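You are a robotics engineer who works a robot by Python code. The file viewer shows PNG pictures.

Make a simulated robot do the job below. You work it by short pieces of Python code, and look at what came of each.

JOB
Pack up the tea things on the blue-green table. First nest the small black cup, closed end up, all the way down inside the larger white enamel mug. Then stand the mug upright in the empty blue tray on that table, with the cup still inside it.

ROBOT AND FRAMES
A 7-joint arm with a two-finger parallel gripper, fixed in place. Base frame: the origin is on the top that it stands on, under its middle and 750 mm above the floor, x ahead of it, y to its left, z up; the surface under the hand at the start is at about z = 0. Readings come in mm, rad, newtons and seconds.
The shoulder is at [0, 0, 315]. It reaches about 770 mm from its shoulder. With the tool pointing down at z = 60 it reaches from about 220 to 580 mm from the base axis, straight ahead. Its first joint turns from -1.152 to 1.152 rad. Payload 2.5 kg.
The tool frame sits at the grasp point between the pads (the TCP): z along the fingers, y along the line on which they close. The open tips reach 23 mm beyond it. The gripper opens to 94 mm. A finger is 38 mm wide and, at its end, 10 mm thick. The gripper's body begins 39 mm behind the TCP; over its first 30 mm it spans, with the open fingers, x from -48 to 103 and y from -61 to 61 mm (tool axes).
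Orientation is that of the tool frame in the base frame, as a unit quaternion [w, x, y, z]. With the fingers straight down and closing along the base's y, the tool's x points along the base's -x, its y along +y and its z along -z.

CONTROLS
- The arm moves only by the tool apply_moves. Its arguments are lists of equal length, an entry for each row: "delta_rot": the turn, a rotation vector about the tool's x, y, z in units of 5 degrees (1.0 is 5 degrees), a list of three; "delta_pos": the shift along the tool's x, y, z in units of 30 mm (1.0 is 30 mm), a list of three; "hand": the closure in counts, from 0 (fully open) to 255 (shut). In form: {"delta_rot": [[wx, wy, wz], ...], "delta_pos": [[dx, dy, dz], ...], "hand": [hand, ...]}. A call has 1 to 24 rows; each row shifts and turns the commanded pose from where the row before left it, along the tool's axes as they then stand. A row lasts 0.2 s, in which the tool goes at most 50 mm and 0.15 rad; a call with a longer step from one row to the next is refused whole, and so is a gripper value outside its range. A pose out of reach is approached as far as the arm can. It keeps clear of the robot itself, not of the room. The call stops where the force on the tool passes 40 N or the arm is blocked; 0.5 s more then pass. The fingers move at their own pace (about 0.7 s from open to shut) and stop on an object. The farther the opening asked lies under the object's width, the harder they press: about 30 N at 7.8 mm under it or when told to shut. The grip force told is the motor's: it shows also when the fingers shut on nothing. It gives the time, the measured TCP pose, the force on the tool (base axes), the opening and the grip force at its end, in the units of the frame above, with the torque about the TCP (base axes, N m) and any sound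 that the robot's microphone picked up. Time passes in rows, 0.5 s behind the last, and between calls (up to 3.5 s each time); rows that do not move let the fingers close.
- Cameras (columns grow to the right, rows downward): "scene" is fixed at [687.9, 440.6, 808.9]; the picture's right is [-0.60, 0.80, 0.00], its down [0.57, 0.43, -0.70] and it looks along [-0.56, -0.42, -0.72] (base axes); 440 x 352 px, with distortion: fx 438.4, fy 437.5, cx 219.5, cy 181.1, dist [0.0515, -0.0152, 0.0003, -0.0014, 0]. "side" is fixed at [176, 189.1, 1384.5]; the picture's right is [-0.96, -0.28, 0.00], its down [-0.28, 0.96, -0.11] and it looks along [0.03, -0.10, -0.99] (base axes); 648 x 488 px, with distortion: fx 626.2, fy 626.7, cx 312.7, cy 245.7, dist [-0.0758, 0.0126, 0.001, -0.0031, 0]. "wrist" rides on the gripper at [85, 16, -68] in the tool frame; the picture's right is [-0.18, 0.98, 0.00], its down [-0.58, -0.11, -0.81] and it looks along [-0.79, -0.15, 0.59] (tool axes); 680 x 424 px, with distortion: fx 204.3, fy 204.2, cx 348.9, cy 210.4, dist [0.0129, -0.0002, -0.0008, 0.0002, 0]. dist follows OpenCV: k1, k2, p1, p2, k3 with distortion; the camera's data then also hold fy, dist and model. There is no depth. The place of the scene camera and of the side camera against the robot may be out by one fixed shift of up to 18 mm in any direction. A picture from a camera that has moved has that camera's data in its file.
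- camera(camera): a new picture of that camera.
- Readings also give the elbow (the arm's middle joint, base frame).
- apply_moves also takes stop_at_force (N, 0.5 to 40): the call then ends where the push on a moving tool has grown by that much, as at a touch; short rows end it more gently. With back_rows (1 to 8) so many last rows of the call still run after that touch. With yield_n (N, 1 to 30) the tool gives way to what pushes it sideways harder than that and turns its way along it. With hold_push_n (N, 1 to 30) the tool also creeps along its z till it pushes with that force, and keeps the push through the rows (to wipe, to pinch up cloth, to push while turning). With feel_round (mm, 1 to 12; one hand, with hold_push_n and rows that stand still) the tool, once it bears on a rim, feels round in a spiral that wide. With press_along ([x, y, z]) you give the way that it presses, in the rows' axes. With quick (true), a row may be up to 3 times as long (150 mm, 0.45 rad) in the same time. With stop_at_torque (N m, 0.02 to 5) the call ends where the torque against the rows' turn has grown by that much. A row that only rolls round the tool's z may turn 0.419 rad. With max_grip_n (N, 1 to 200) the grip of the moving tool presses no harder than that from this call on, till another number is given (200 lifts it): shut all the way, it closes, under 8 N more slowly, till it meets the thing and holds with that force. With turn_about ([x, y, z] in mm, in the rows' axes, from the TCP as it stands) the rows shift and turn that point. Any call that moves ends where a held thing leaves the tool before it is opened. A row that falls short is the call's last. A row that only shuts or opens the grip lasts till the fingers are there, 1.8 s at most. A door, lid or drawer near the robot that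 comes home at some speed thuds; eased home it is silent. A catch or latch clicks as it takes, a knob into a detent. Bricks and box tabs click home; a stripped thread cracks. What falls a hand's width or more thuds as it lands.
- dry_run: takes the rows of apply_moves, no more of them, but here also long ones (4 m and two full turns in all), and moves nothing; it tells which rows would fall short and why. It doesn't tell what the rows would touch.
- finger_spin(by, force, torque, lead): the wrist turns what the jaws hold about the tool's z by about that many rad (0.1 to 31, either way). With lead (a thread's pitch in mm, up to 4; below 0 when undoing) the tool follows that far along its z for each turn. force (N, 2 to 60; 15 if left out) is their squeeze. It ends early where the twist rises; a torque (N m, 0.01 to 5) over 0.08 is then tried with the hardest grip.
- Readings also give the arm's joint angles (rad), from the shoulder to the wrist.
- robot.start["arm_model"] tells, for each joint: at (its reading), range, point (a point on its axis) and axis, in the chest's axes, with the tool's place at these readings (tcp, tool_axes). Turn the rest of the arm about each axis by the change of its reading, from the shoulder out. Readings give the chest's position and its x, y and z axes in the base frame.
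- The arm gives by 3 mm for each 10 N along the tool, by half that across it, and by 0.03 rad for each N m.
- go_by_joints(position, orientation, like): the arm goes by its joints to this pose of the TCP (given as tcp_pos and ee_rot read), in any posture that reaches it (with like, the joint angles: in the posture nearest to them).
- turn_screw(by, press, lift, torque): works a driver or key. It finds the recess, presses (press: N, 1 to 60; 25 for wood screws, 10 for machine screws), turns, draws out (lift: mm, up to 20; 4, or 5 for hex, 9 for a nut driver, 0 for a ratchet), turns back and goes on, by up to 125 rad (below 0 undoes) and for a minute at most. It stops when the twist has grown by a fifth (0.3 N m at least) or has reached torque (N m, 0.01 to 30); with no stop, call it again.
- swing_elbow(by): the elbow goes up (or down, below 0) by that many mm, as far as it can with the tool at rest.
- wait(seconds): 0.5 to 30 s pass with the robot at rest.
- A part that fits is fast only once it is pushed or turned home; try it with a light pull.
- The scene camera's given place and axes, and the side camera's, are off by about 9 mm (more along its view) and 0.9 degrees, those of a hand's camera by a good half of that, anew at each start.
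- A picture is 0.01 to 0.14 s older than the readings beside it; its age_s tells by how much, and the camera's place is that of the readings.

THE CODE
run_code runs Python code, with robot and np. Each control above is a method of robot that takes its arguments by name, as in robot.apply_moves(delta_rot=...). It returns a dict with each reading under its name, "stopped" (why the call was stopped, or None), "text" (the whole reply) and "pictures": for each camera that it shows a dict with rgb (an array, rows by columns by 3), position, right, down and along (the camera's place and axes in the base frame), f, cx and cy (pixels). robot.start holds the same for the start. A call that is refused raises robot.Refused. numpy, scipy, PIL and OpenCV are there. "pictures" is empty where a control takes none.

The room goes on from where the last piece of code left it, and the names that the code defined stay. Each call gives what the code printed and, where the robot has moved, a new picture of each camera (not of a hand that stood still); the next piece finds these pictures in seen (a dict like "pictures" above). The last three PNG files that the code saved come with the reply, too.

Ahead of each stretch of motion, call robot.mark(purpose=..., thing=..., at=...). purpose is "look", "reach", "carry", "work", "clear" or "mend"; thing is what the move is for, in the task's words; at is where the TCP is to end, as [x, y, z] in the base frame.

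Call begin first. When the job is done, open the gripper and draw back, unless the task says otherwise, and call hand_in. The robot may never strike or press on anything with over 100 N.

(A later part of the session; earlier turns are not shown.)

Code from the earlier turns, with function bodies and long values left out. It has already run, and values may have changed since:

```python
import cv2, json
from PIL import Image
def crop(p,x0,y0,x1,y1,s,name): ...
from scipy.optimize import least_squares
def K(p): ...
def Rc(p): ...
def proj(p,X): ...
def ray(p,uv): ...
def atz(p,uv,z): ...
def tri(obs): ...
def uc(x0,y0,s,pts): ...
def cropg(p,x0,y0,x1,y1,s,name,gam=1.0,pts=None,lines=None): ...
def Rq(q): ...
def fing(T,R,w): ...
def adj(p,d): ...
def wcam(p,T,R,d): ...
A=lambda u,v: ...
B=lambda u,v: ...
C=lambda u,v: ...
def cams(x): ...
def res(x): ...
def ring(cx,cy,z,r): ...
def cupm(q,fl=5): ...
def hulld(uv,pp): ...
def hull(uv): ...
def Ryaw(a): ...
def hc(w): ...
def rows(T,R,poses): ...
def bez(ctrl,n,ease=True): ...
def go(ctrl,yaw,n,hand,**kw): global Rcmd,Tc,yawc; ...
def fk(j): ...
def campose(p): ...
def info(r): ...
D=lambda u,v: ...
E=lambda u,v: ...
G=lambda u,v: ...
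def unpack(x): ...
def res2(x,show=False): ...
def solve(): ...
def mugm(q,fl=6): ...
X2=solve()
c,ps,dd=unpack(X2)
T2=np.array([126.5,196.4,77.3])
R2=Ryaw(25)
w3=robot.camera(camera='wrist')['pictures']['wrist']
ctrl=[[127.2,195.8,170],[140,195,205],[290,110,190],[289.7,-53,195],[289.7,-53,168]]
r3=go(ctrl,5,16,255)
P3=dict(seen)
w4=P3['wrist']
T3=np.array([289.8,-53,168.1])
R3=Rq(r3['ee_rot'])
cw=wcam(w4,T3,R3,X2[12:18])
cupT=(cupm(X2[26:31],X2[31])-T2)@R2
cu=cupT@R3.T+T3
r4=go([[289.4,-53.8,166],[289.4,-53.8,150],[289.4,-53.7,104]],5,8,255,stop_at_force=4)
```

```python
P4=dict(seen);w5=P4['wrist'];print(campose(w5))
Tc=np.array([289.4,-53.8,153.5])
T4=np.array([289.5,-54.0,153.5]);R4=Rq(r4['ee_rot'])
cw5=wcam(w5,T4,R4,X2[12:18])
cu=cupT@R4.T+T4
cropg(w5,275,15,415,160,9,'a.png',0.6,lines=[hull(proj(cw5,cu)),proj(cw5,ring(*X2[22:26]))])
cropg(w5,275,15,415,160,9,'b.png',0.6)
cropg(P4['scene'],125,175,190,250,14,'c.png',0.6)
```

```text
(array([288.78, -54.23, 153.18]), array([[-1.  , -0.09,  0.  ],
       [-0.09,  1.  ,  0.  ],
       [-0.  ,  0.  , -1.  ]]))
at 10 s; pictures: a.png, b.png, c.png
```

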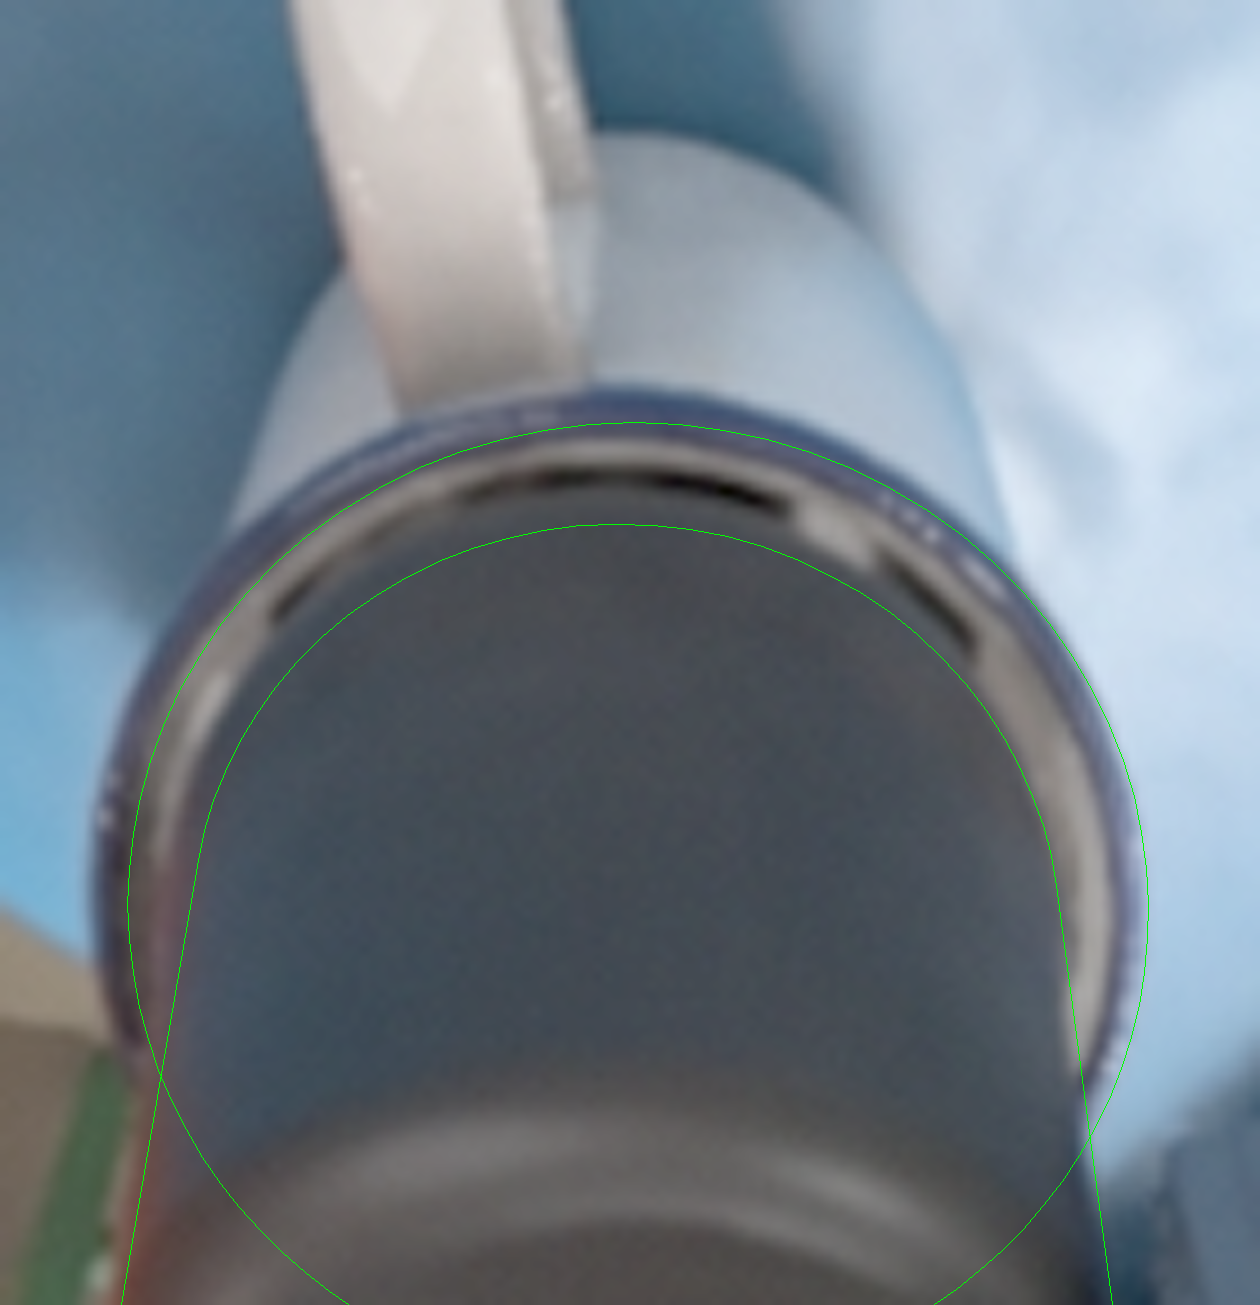

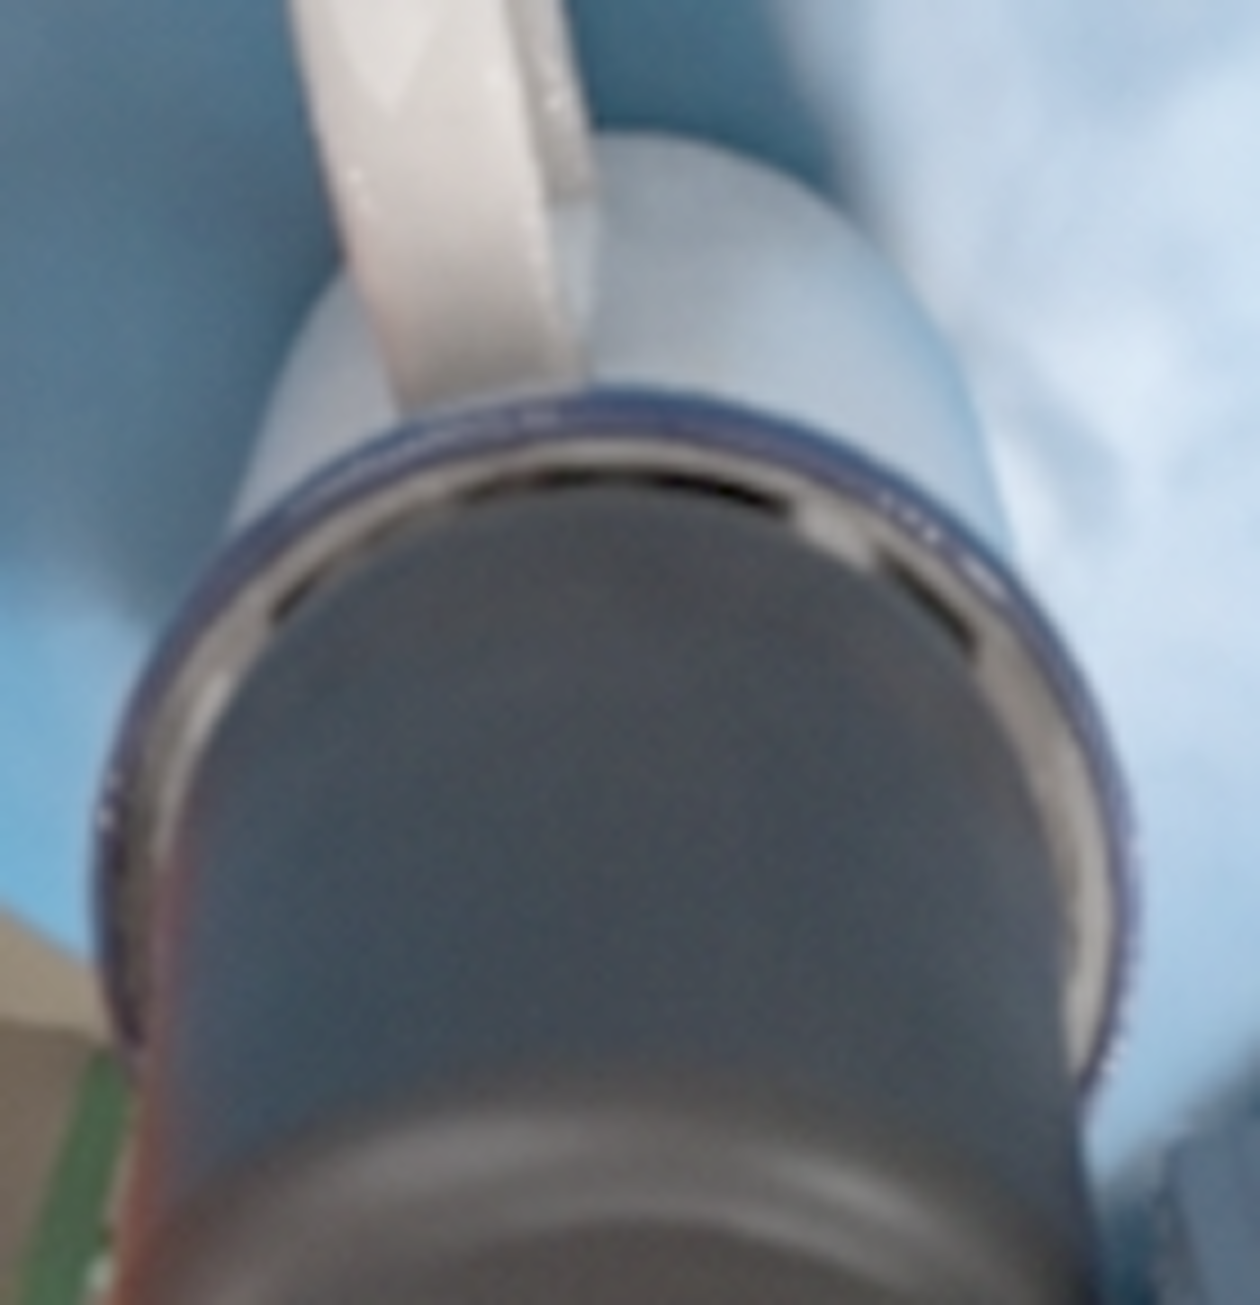

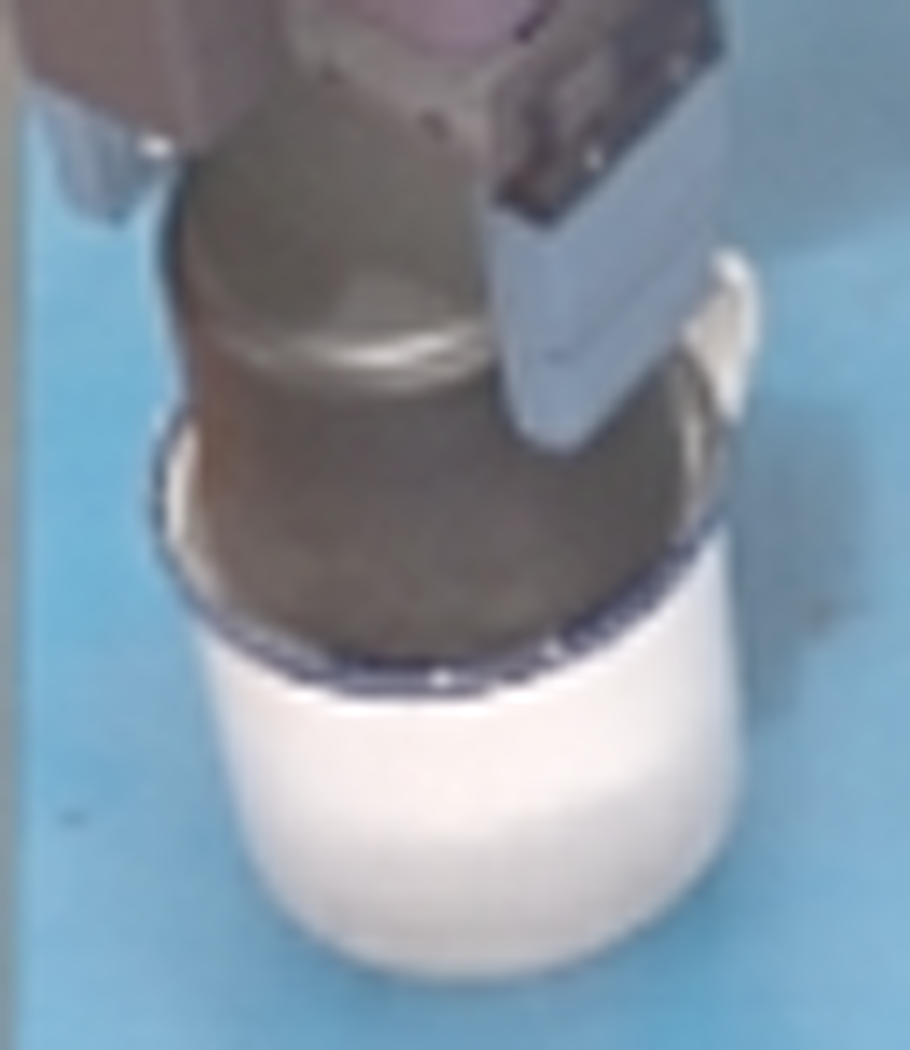

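```python
from scipy.ndimage import map_coordinates, gaussian_filter
def ortho(p,cam,cx,cy,z,half=52,s=10,gam=.6,circ=()):
    u=np.arange(-half*s,half*s)/s
    Y,Xg=np.meshgrid(u+cy,u+cx)   # right=+y, down=+x
    uv=proj(cam,np.c_[Xg.ravel(),Y.ravel(),np.full(Xg.size,z)]).astype(np.float32).reshape(*Xg.shape,2)
    im=cv2.remap(((p['rgb']/255.)**gam*255).astype(np.uint8),uv[...,0].copy(),uv[...,1].copy(),cv2.INTER_CUBIC)
    for (a,b,r) in circ: cv2.circle(im,(int((b-cy+half)*s),int((a-cx+half)*s)),int(r*s),(0,255,0),1)
    return im
Image.fromarray(ortho(w5,cw5,289,-54,77.5)).save('a.png')
def duo(a,b,x0,y0,x1,y1,s,name):
    f=lambda p:cv2.resize(((cv2.cvtColor(p['rgb'],cv2.COLOR_RGB2GRAY)[y0:y1,x0:x1]/255.)**.6*255).astype(np.uint8),None,fx=s,fy=s,interpolation=cv2.INTER_CUBIC)
    Image.fromarray(np.dstack([f(a),f(b),f(b)])).save(name)
duo(w4,w5,265,40,425,225,6,'b.png'); duo(P3['scene'],P4['scene'],125,175,190,250,12,'c.png')
def fitc(X,r=None):
    f=least_squares(lambda q:np.linalg.norm(X[:,:2]-q[:2],axis=1)-(q[2] if r is None else r),[289,-53,40]);return f.x,np.abs(f.fun).max().round(2)
o4=uc(275,15,9,[[160,990],[127,850],[137,710],[190,590],[255,487],[420,375],[640,338],[800,372],[985,495],[1070,630],[1115,800],[1100,950]])
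o5=uc(275,15,9,[[120,1030],[88,890],[103,750],[160,630],[225,535],[400,420],[620,383],[800,418],[1010,560],[1100,700],[1142,880],[1125,1030]])
c4_=uc(275,15,9,[[200,830],[245,715],[320,620],[440,548],[620,508],[780,545],[860,585],[960,670],[1030,790]])
c5_=uc(275,15,9,[[170,840],[215,735],[290,620],[440,525],[620,490],[790,528],[870,570],[975,670],[1040,800]])
for n,cam,o,z,rr in(('mug before',cw,o4,77.5,44.2),('mug now',cw5,o5,77.5,44.2),('cup before',cw,c4_,91.5,37.3),('cup now',cw5,c5_,77,37.3)):
    X=atz(cam,o,z);print(n,fitc(X),fitc(X,rr))
```

```text
mug before (array([289.89, -53.63,  44.23]), np.float64(0.39)) (array([289.86, -53.63,  40.  ]), np.float64(0.38))
mug now (array([287.77, -54.53,  44.14]), np.float64(0.42)) (array([287.85, -54.54,  40.  ]), np.float64(0.49))
cup before (array([288.45, -53.34,  36.75]), np.float64(0.19)) (array([289.14, -53.37,  40.  ]), np.float64(0.32))
cup now (array([287.99, -54.7 ,  37.85]), np.float64(0.41)) (array([287.3 , -54.67,  40.  ]), np.float64(0.63))
at 10 s; pictures: a.png, b.png, c.png
```

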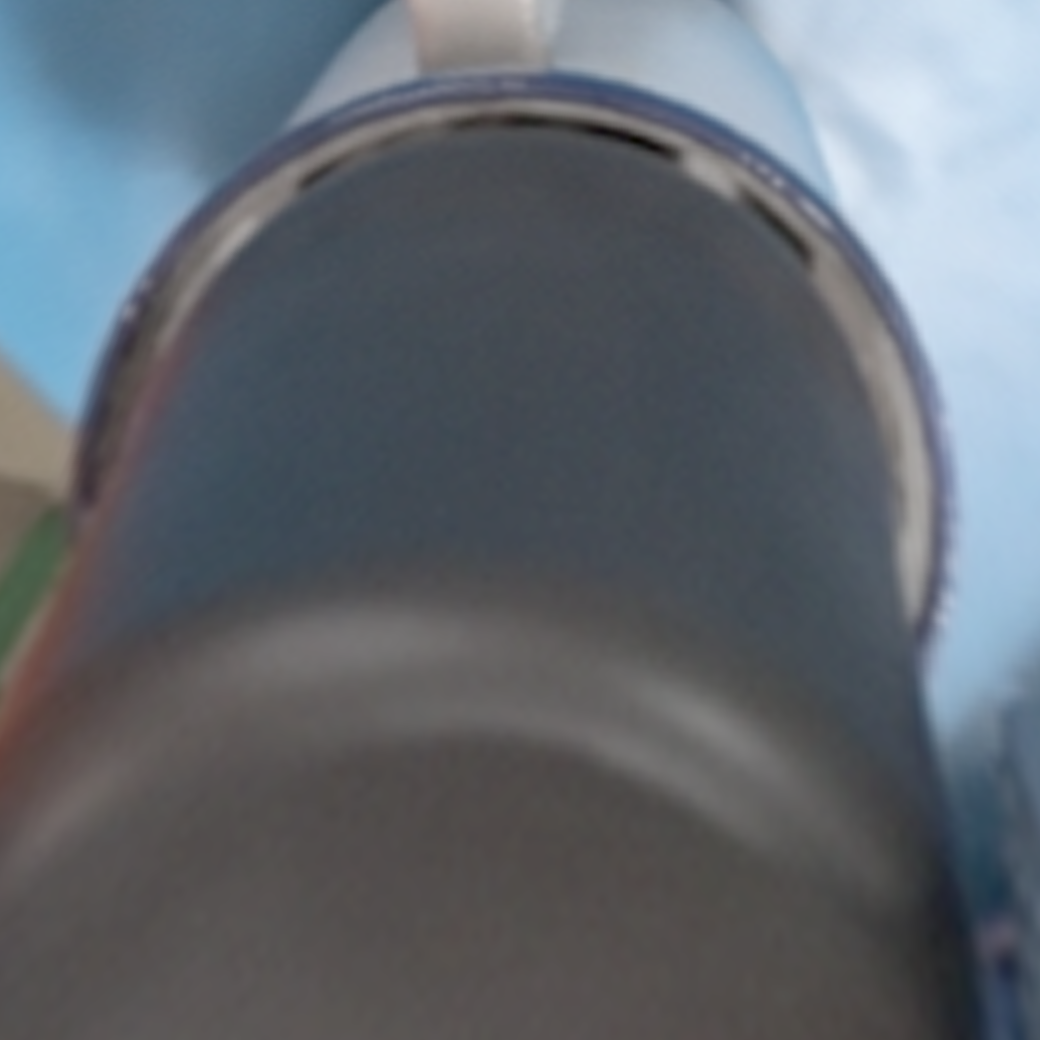

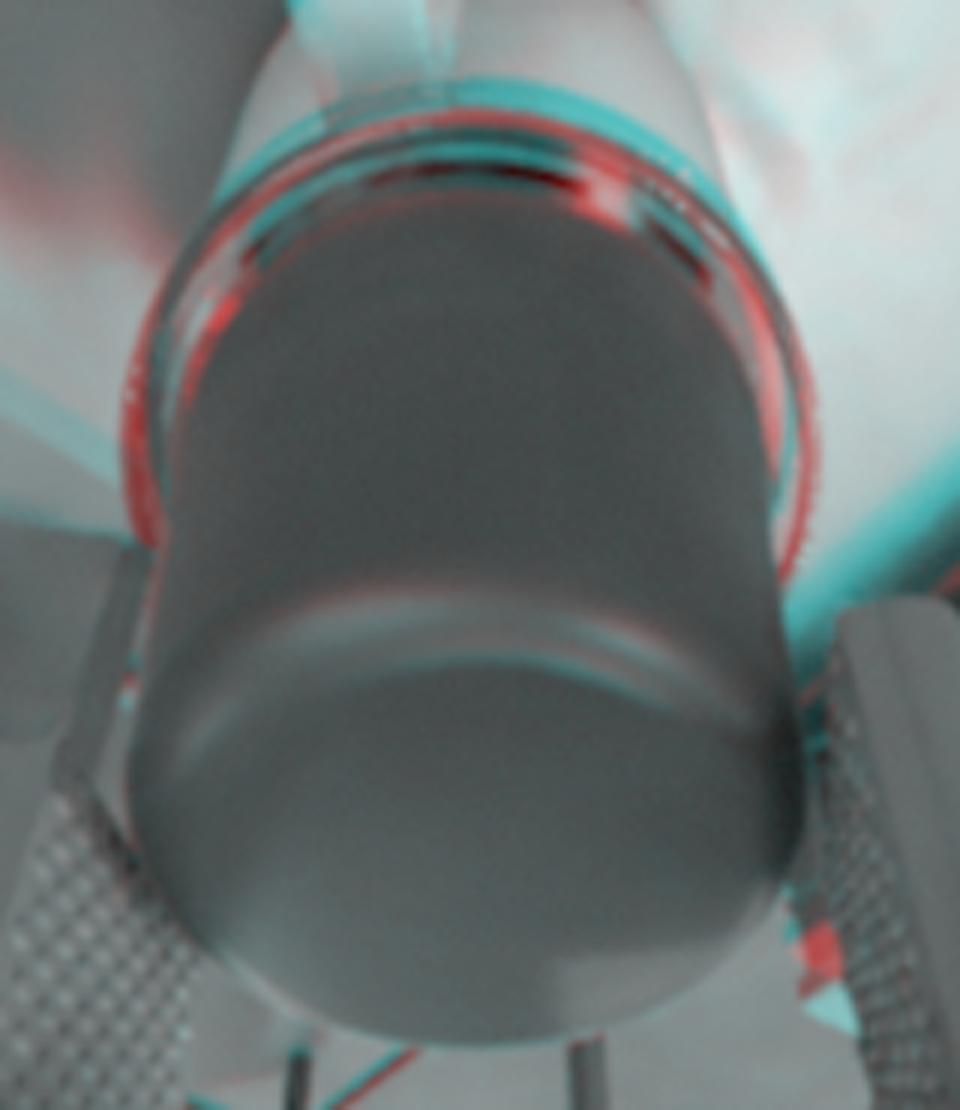

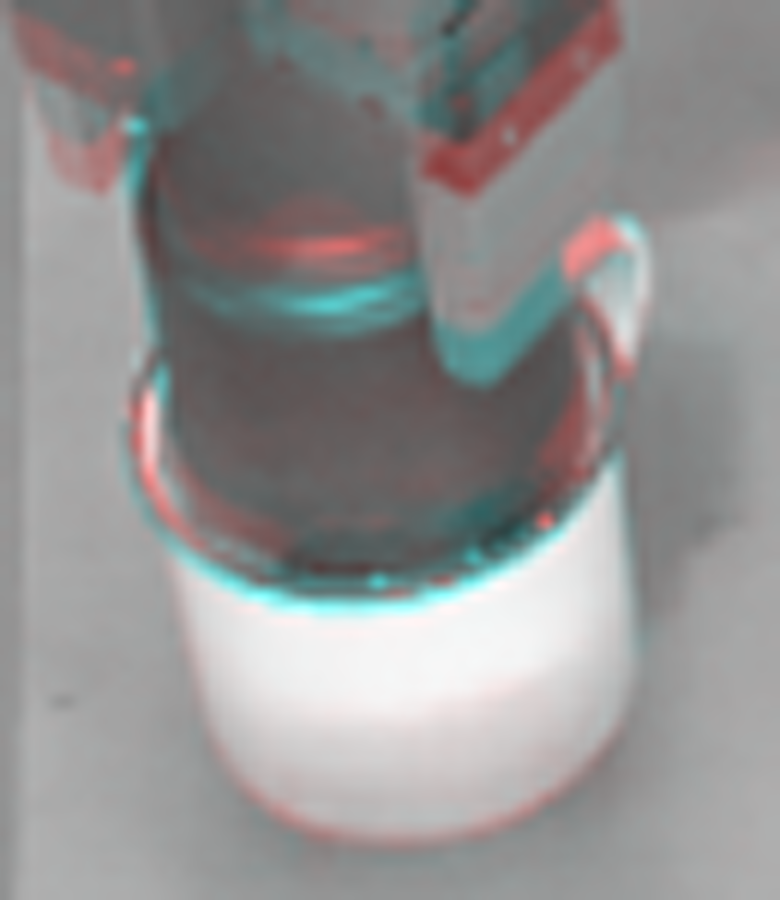

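```python
robot.mark(purpose='mend',thing='small black cup, off the lip of the mug',at=[292,-53,155])
r5=go([[291.9,-53.0,155.3]],5,2,255);info(r5)
def snap():
    return {k:robot.camera(camera=k)['pictures'][k] for k in('wrist','scene')}
P5=snap();w6=P5['wrist'];print(campose(w6))
T5=Tc+[0.1,-.2,0];cw6=wcam(w6,T5,Rq(r5['ee_rot']),X2[12:18])
cropg(w6,275,15,415,160,9,'a.png',0.6)
duo(w4,w6,265,40,425,225,6,'b.png'); duo(P3['scene'],P5['scene'],125,175,190,250,12,'c.png')
```

```text
time: 11.1
tcp_pos: [291.3, -53.0, 155.2]
ee_rot: [0.001, -0.045, 0.999, 0.001]
wrist_force: [-0.4, -0.8, -0.9]
torque: [-0.01, -0.01, 0.02]
width: 72.5
gripper_force: 14.0
joint angles: [0.147, 0.384, -0.038, 2.295, 0.038, 0.463, -0.309]
elbow: [135.5, -24.1, 581.7]
joints allow a turn about the tool's z of: [4.363, -3.491]
chest position: [-0.1, 1.1, 314.5]
chest axes: [[1.0, 0.0, 0.0], [0.0, 1.0, 0.0], [0.0, 0.0, 1.0]]
cmd [291.9 -53.  155.3] fk [291.4  -52.99 155.69] [ 0.16 -0.04  0.32]
(array([290.13, -53.31, 157.02]), array([[-1.  , -0.09,  0.  ],
       [-0.09,  1.  ,  0.  ],
       [-0.  ,  0.  , -1.  ]]))
at 11 s; pictures: scene, wrist, side, a.png, b.png, c.png
```

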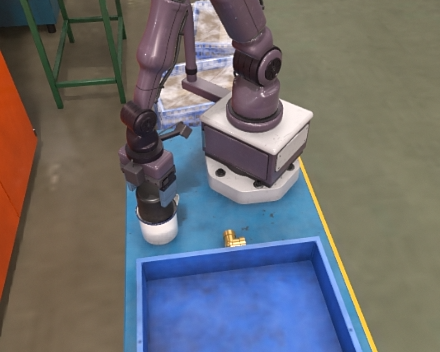

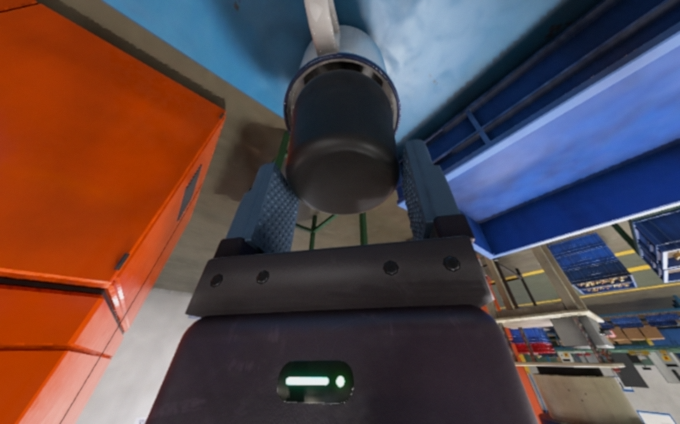

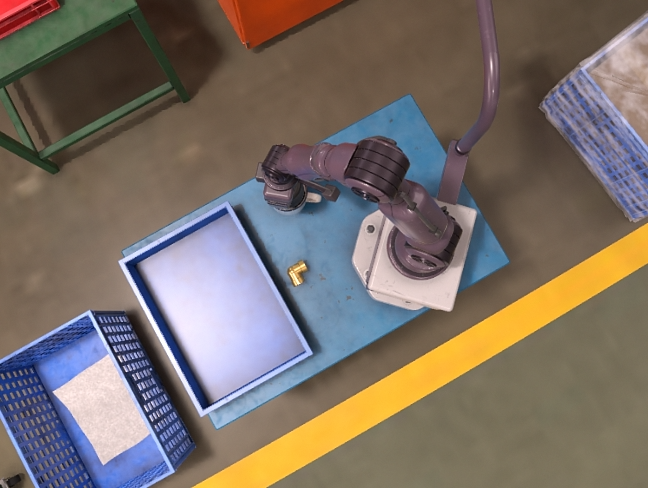

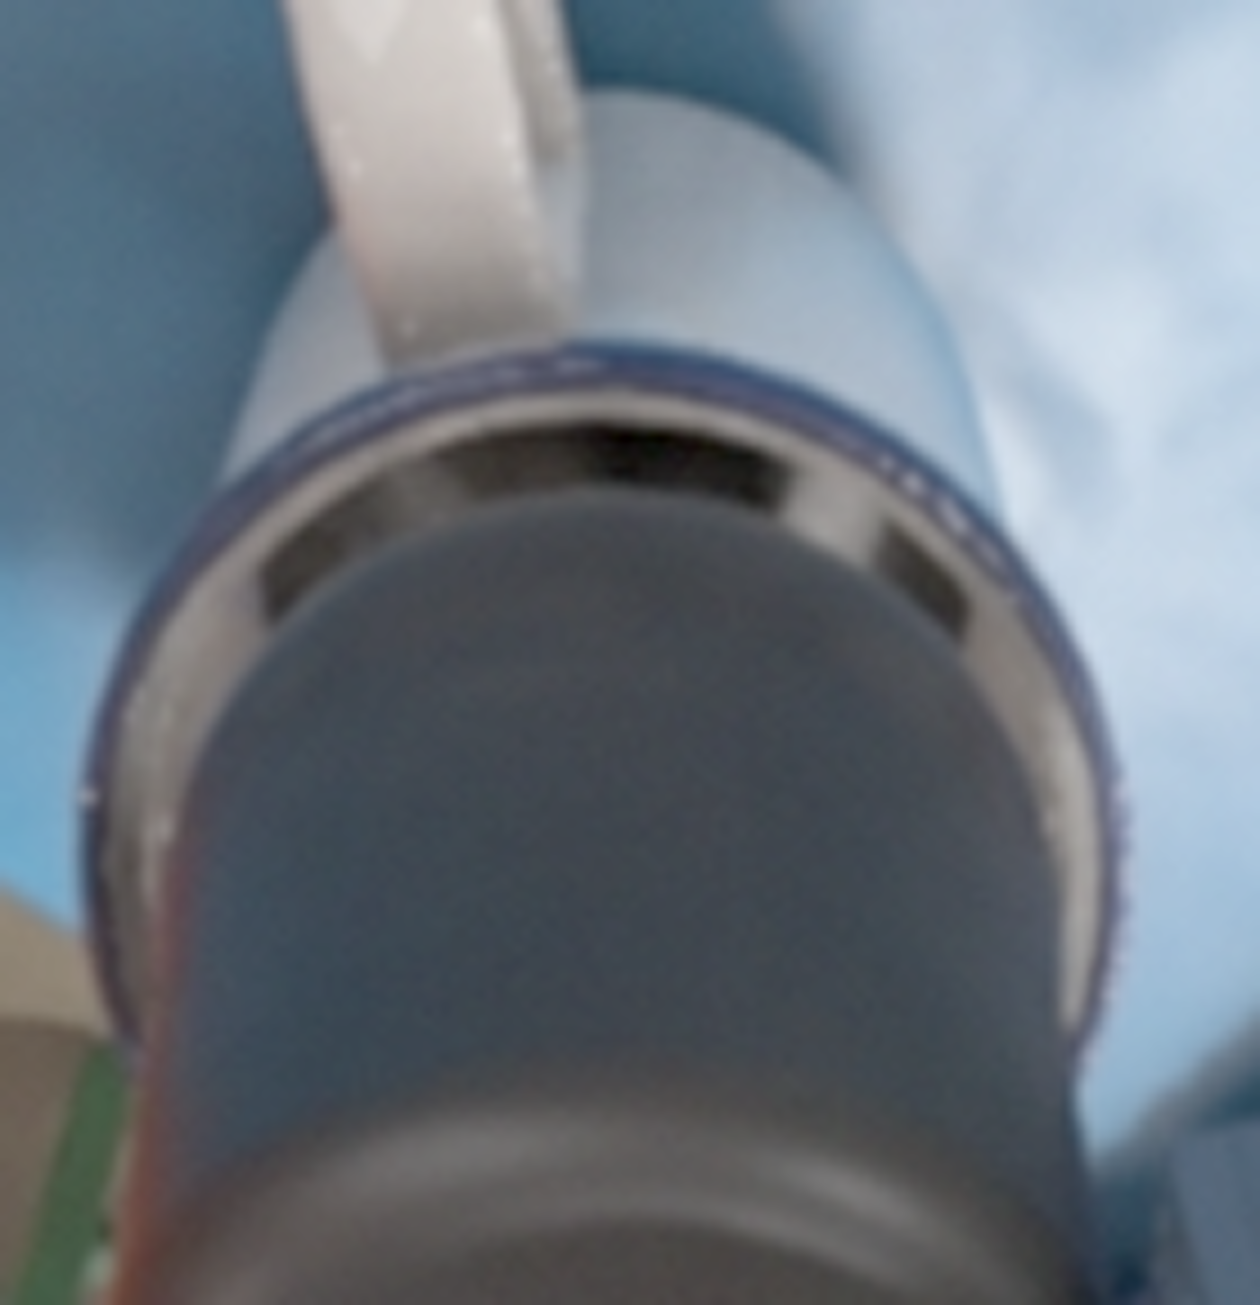

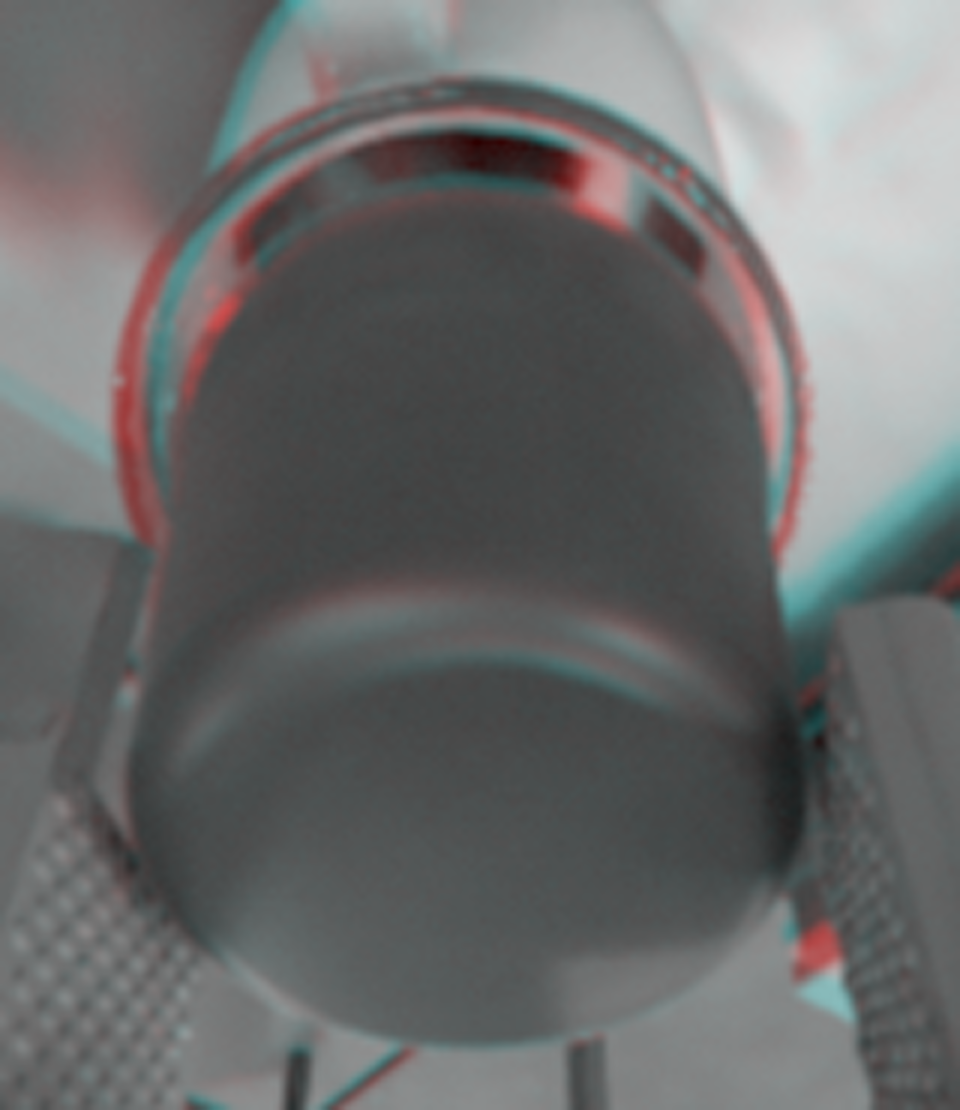

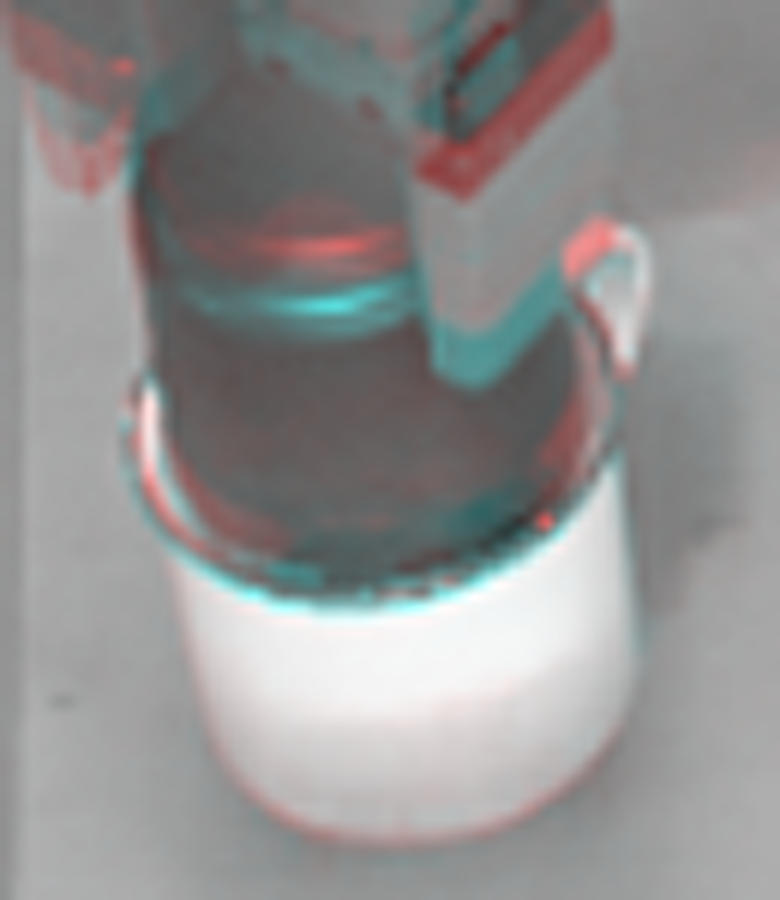

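```python
o6=uc(275,15,9,[[112,1020],[78,870],[88,740],[140,605],[215,495],[385,375],[610,340],[790,372],[1005,525],[1090,660],[1128,840],[1108,1000]])
c6_=uc(275,15,9,[[170,840],[212,725],[285,618],[440,522],[620,489],[790,526],[870,568],[975,668],[1040,800]])
for n,cam,o,z,rr in(('mug',cw6,o6,77.5,44.2),('cup',cw6,c6_,78.8,37.3),('cup',cw6,c6_,80,37.3)):
    X=atz(cam,o,z);print(n,fitc(X),fitc(X,rr))
Image.fromarray(ortho(w6,cw6,289,-54,78)).save('a.png')
Image.fromarray(ortho(P5['scene'],c['sc'],289,-54,78)).save('b.png')
Image.fromarray(ortho(P4['scene'],c['sc'],289,-54,78)).save('c.png')
```

```text
mug (array([288.05, -54.64,  43.91]), np.float64(0.27)) (array([288.42, -54.66,  40.  ]), np.float64(0.46))
cup (array([290.36, -54.17,  37.91]), np.float64(0.17)) (array([289.6 , -54.14,  40.  ]), np.float64(0.45))
cup (array([289.65, -54.06,  37.6 ]), np.float64(0.17)) (array([289.28, -54.05,  40.  ]), np.float64(0.29))
at 11 s; pictures: a.png, b.png, c.png
```

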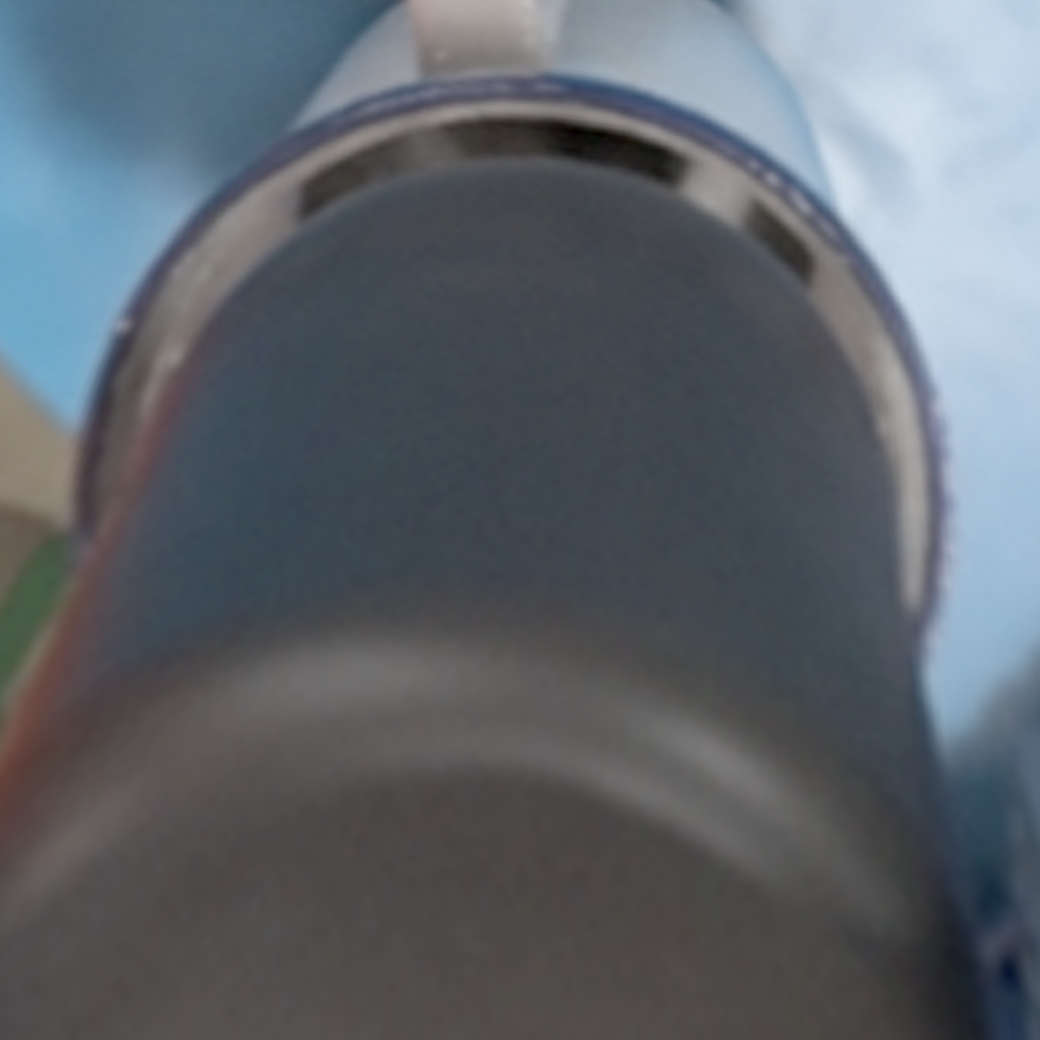

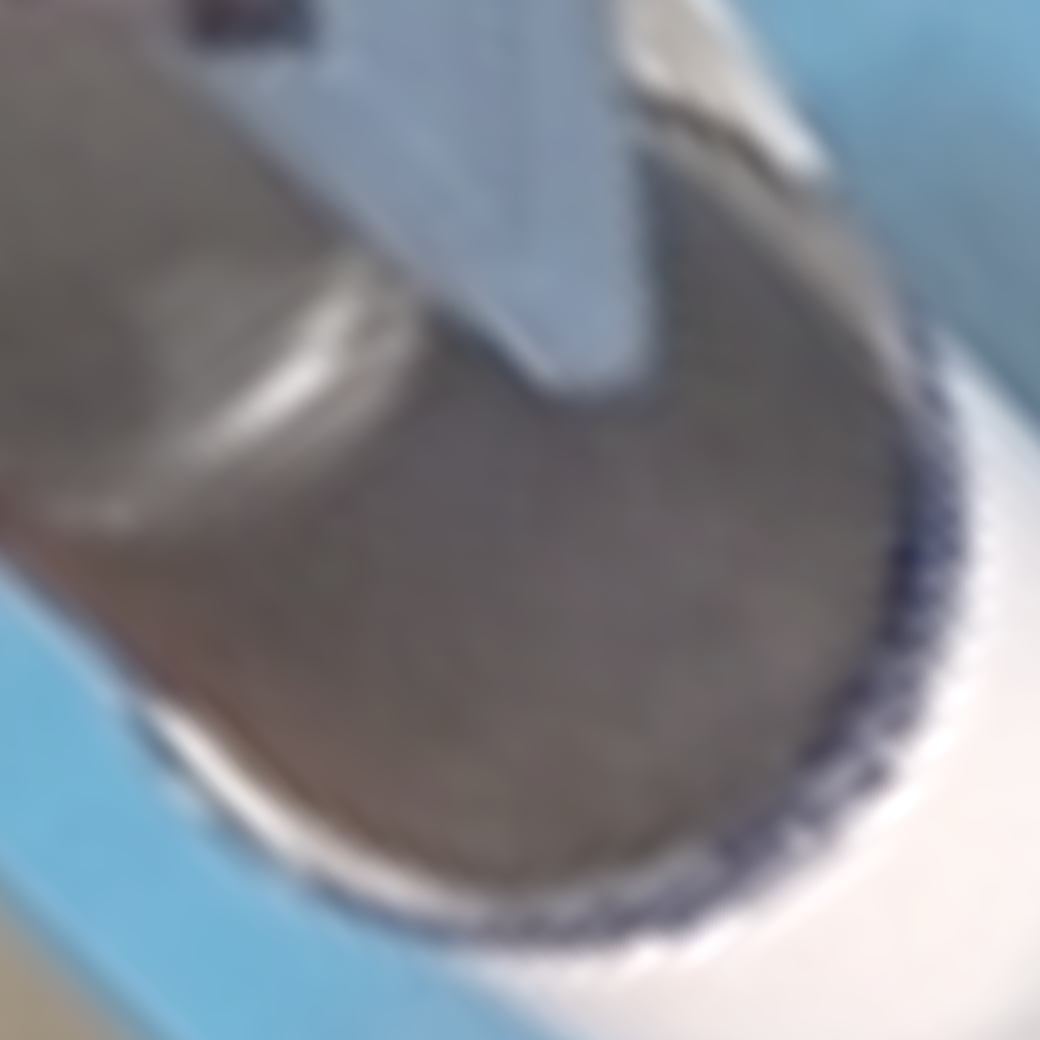

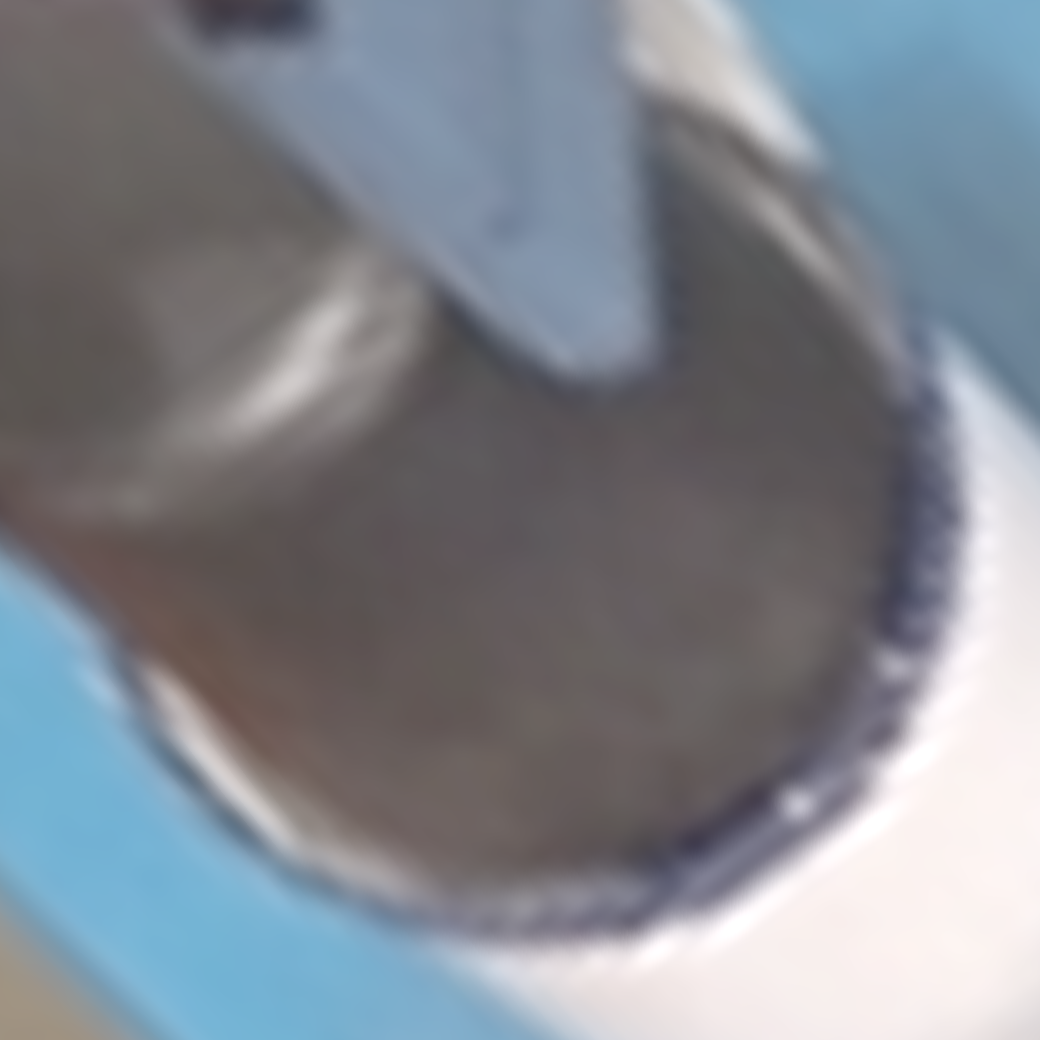

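```python
robot.mark(purpose='carry',thing='small black cup, into the white enamel mug',at=[290,-53,104])
r6=go([[291.0,-53.5,154.8],[291.0,-53.5,153],[290.2,-53.6,104]],5,8,255,stop_at_force=6);info(r6)
```

```text
time: 12.2
tcp_pos: [290.6, -53.0, 153.9]
ee_rot: [0.001, -0.045, 0.999, 0.001]
wrist_force: [0.0, 0.0, -0.8]
torque: [0.03, 0.01, 0.0]
width: 72.5
gripper_force: 13.7
joint angles: [0.147, 0.389, -0.038, 2.299, 0.04, 0.452, -0.309]
elbow: [135.8, -21.1, 580.7]
joints allow a turn about the tool's z of: [4.363, -3.491]
chest position: [-0.1, 1.1, 314.5]
chest axes: [[1.0, 0.0, 0.0], [0.0, 1.0, 0.0], [0.0, 0.0, 1.0]]
stopped in row 3: the force on the tool changed by as much as was asked; the commanded pose now lies on the row's line, as far along as the tool got
cmd [290.2 -53.6 104. ] fk [290.79 -52.83 153.58] [ 0.15 -0.15  0.21]
at 12 s; pictures: scene, wrist, side
```

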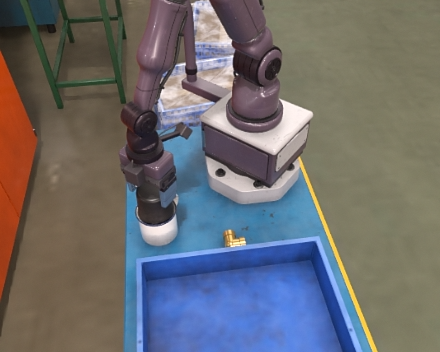

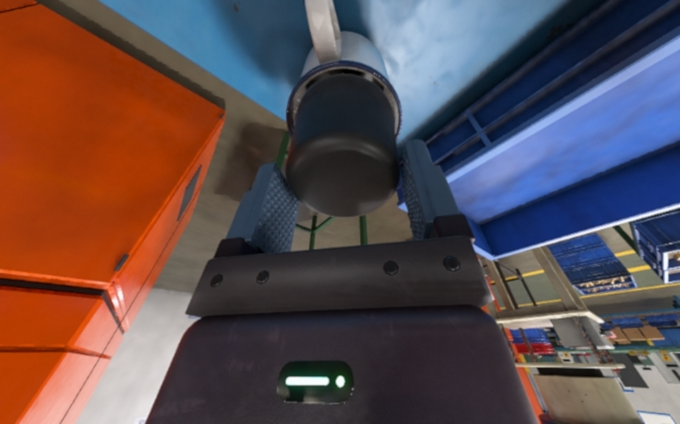

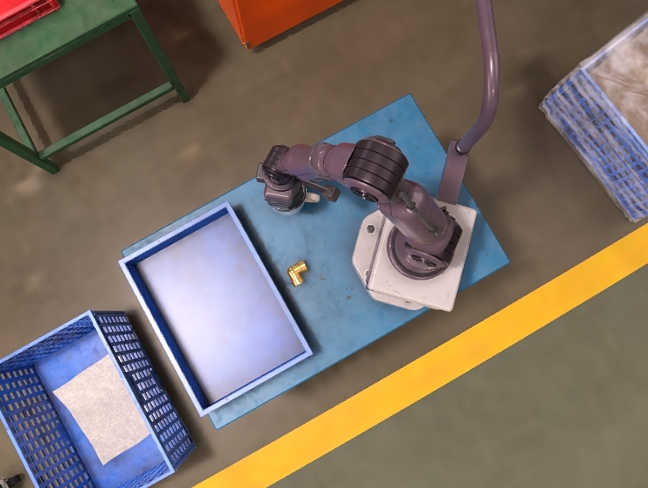

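```python
P6=dict(seen);w7=P6['wrist'];print(campose(w7))
pp,s=bez([[291.9,-53.0,155.3],[291.0,-53.5,154.8],[291.0,-53.5,153],[290.2,-53.6,104]],8);print(pp)
T6=np.array([290.8,-53.2,153.7]);cw7=wcam(w7,T6,Rq(r6['ee_rot']),X2[12:18])
cropg(w7,275,15,415,160,9,'a.png',0.6)
duo(w3,w7,265,40,425,225,6,'b.png'); duo(P3['scene'],P6['scene'],125,175,190,250,12,'c.png')
```

```text
(array([289.81, -52.21, 153.89]), array([[-1.  , -0.09,  0.  ],
       [-0.09,  1.  ,  0.  ],
       [-0.  ,  0.  , -1.  ]]))
[[291.22 -53.36 152.42]
 [290.98 -53.46 146.63]
 [290.79 -53.51 138.75]
 [290.63 -53.54 129.75]
 [290.47 -53.56 120.75]
 [290.34 -53.58 112.88]
 [290.25 -53.59 107.08]
 [290.2  -53.6  104.  ]]
at 12 s; pictures: a.png, b.png, c.png
```

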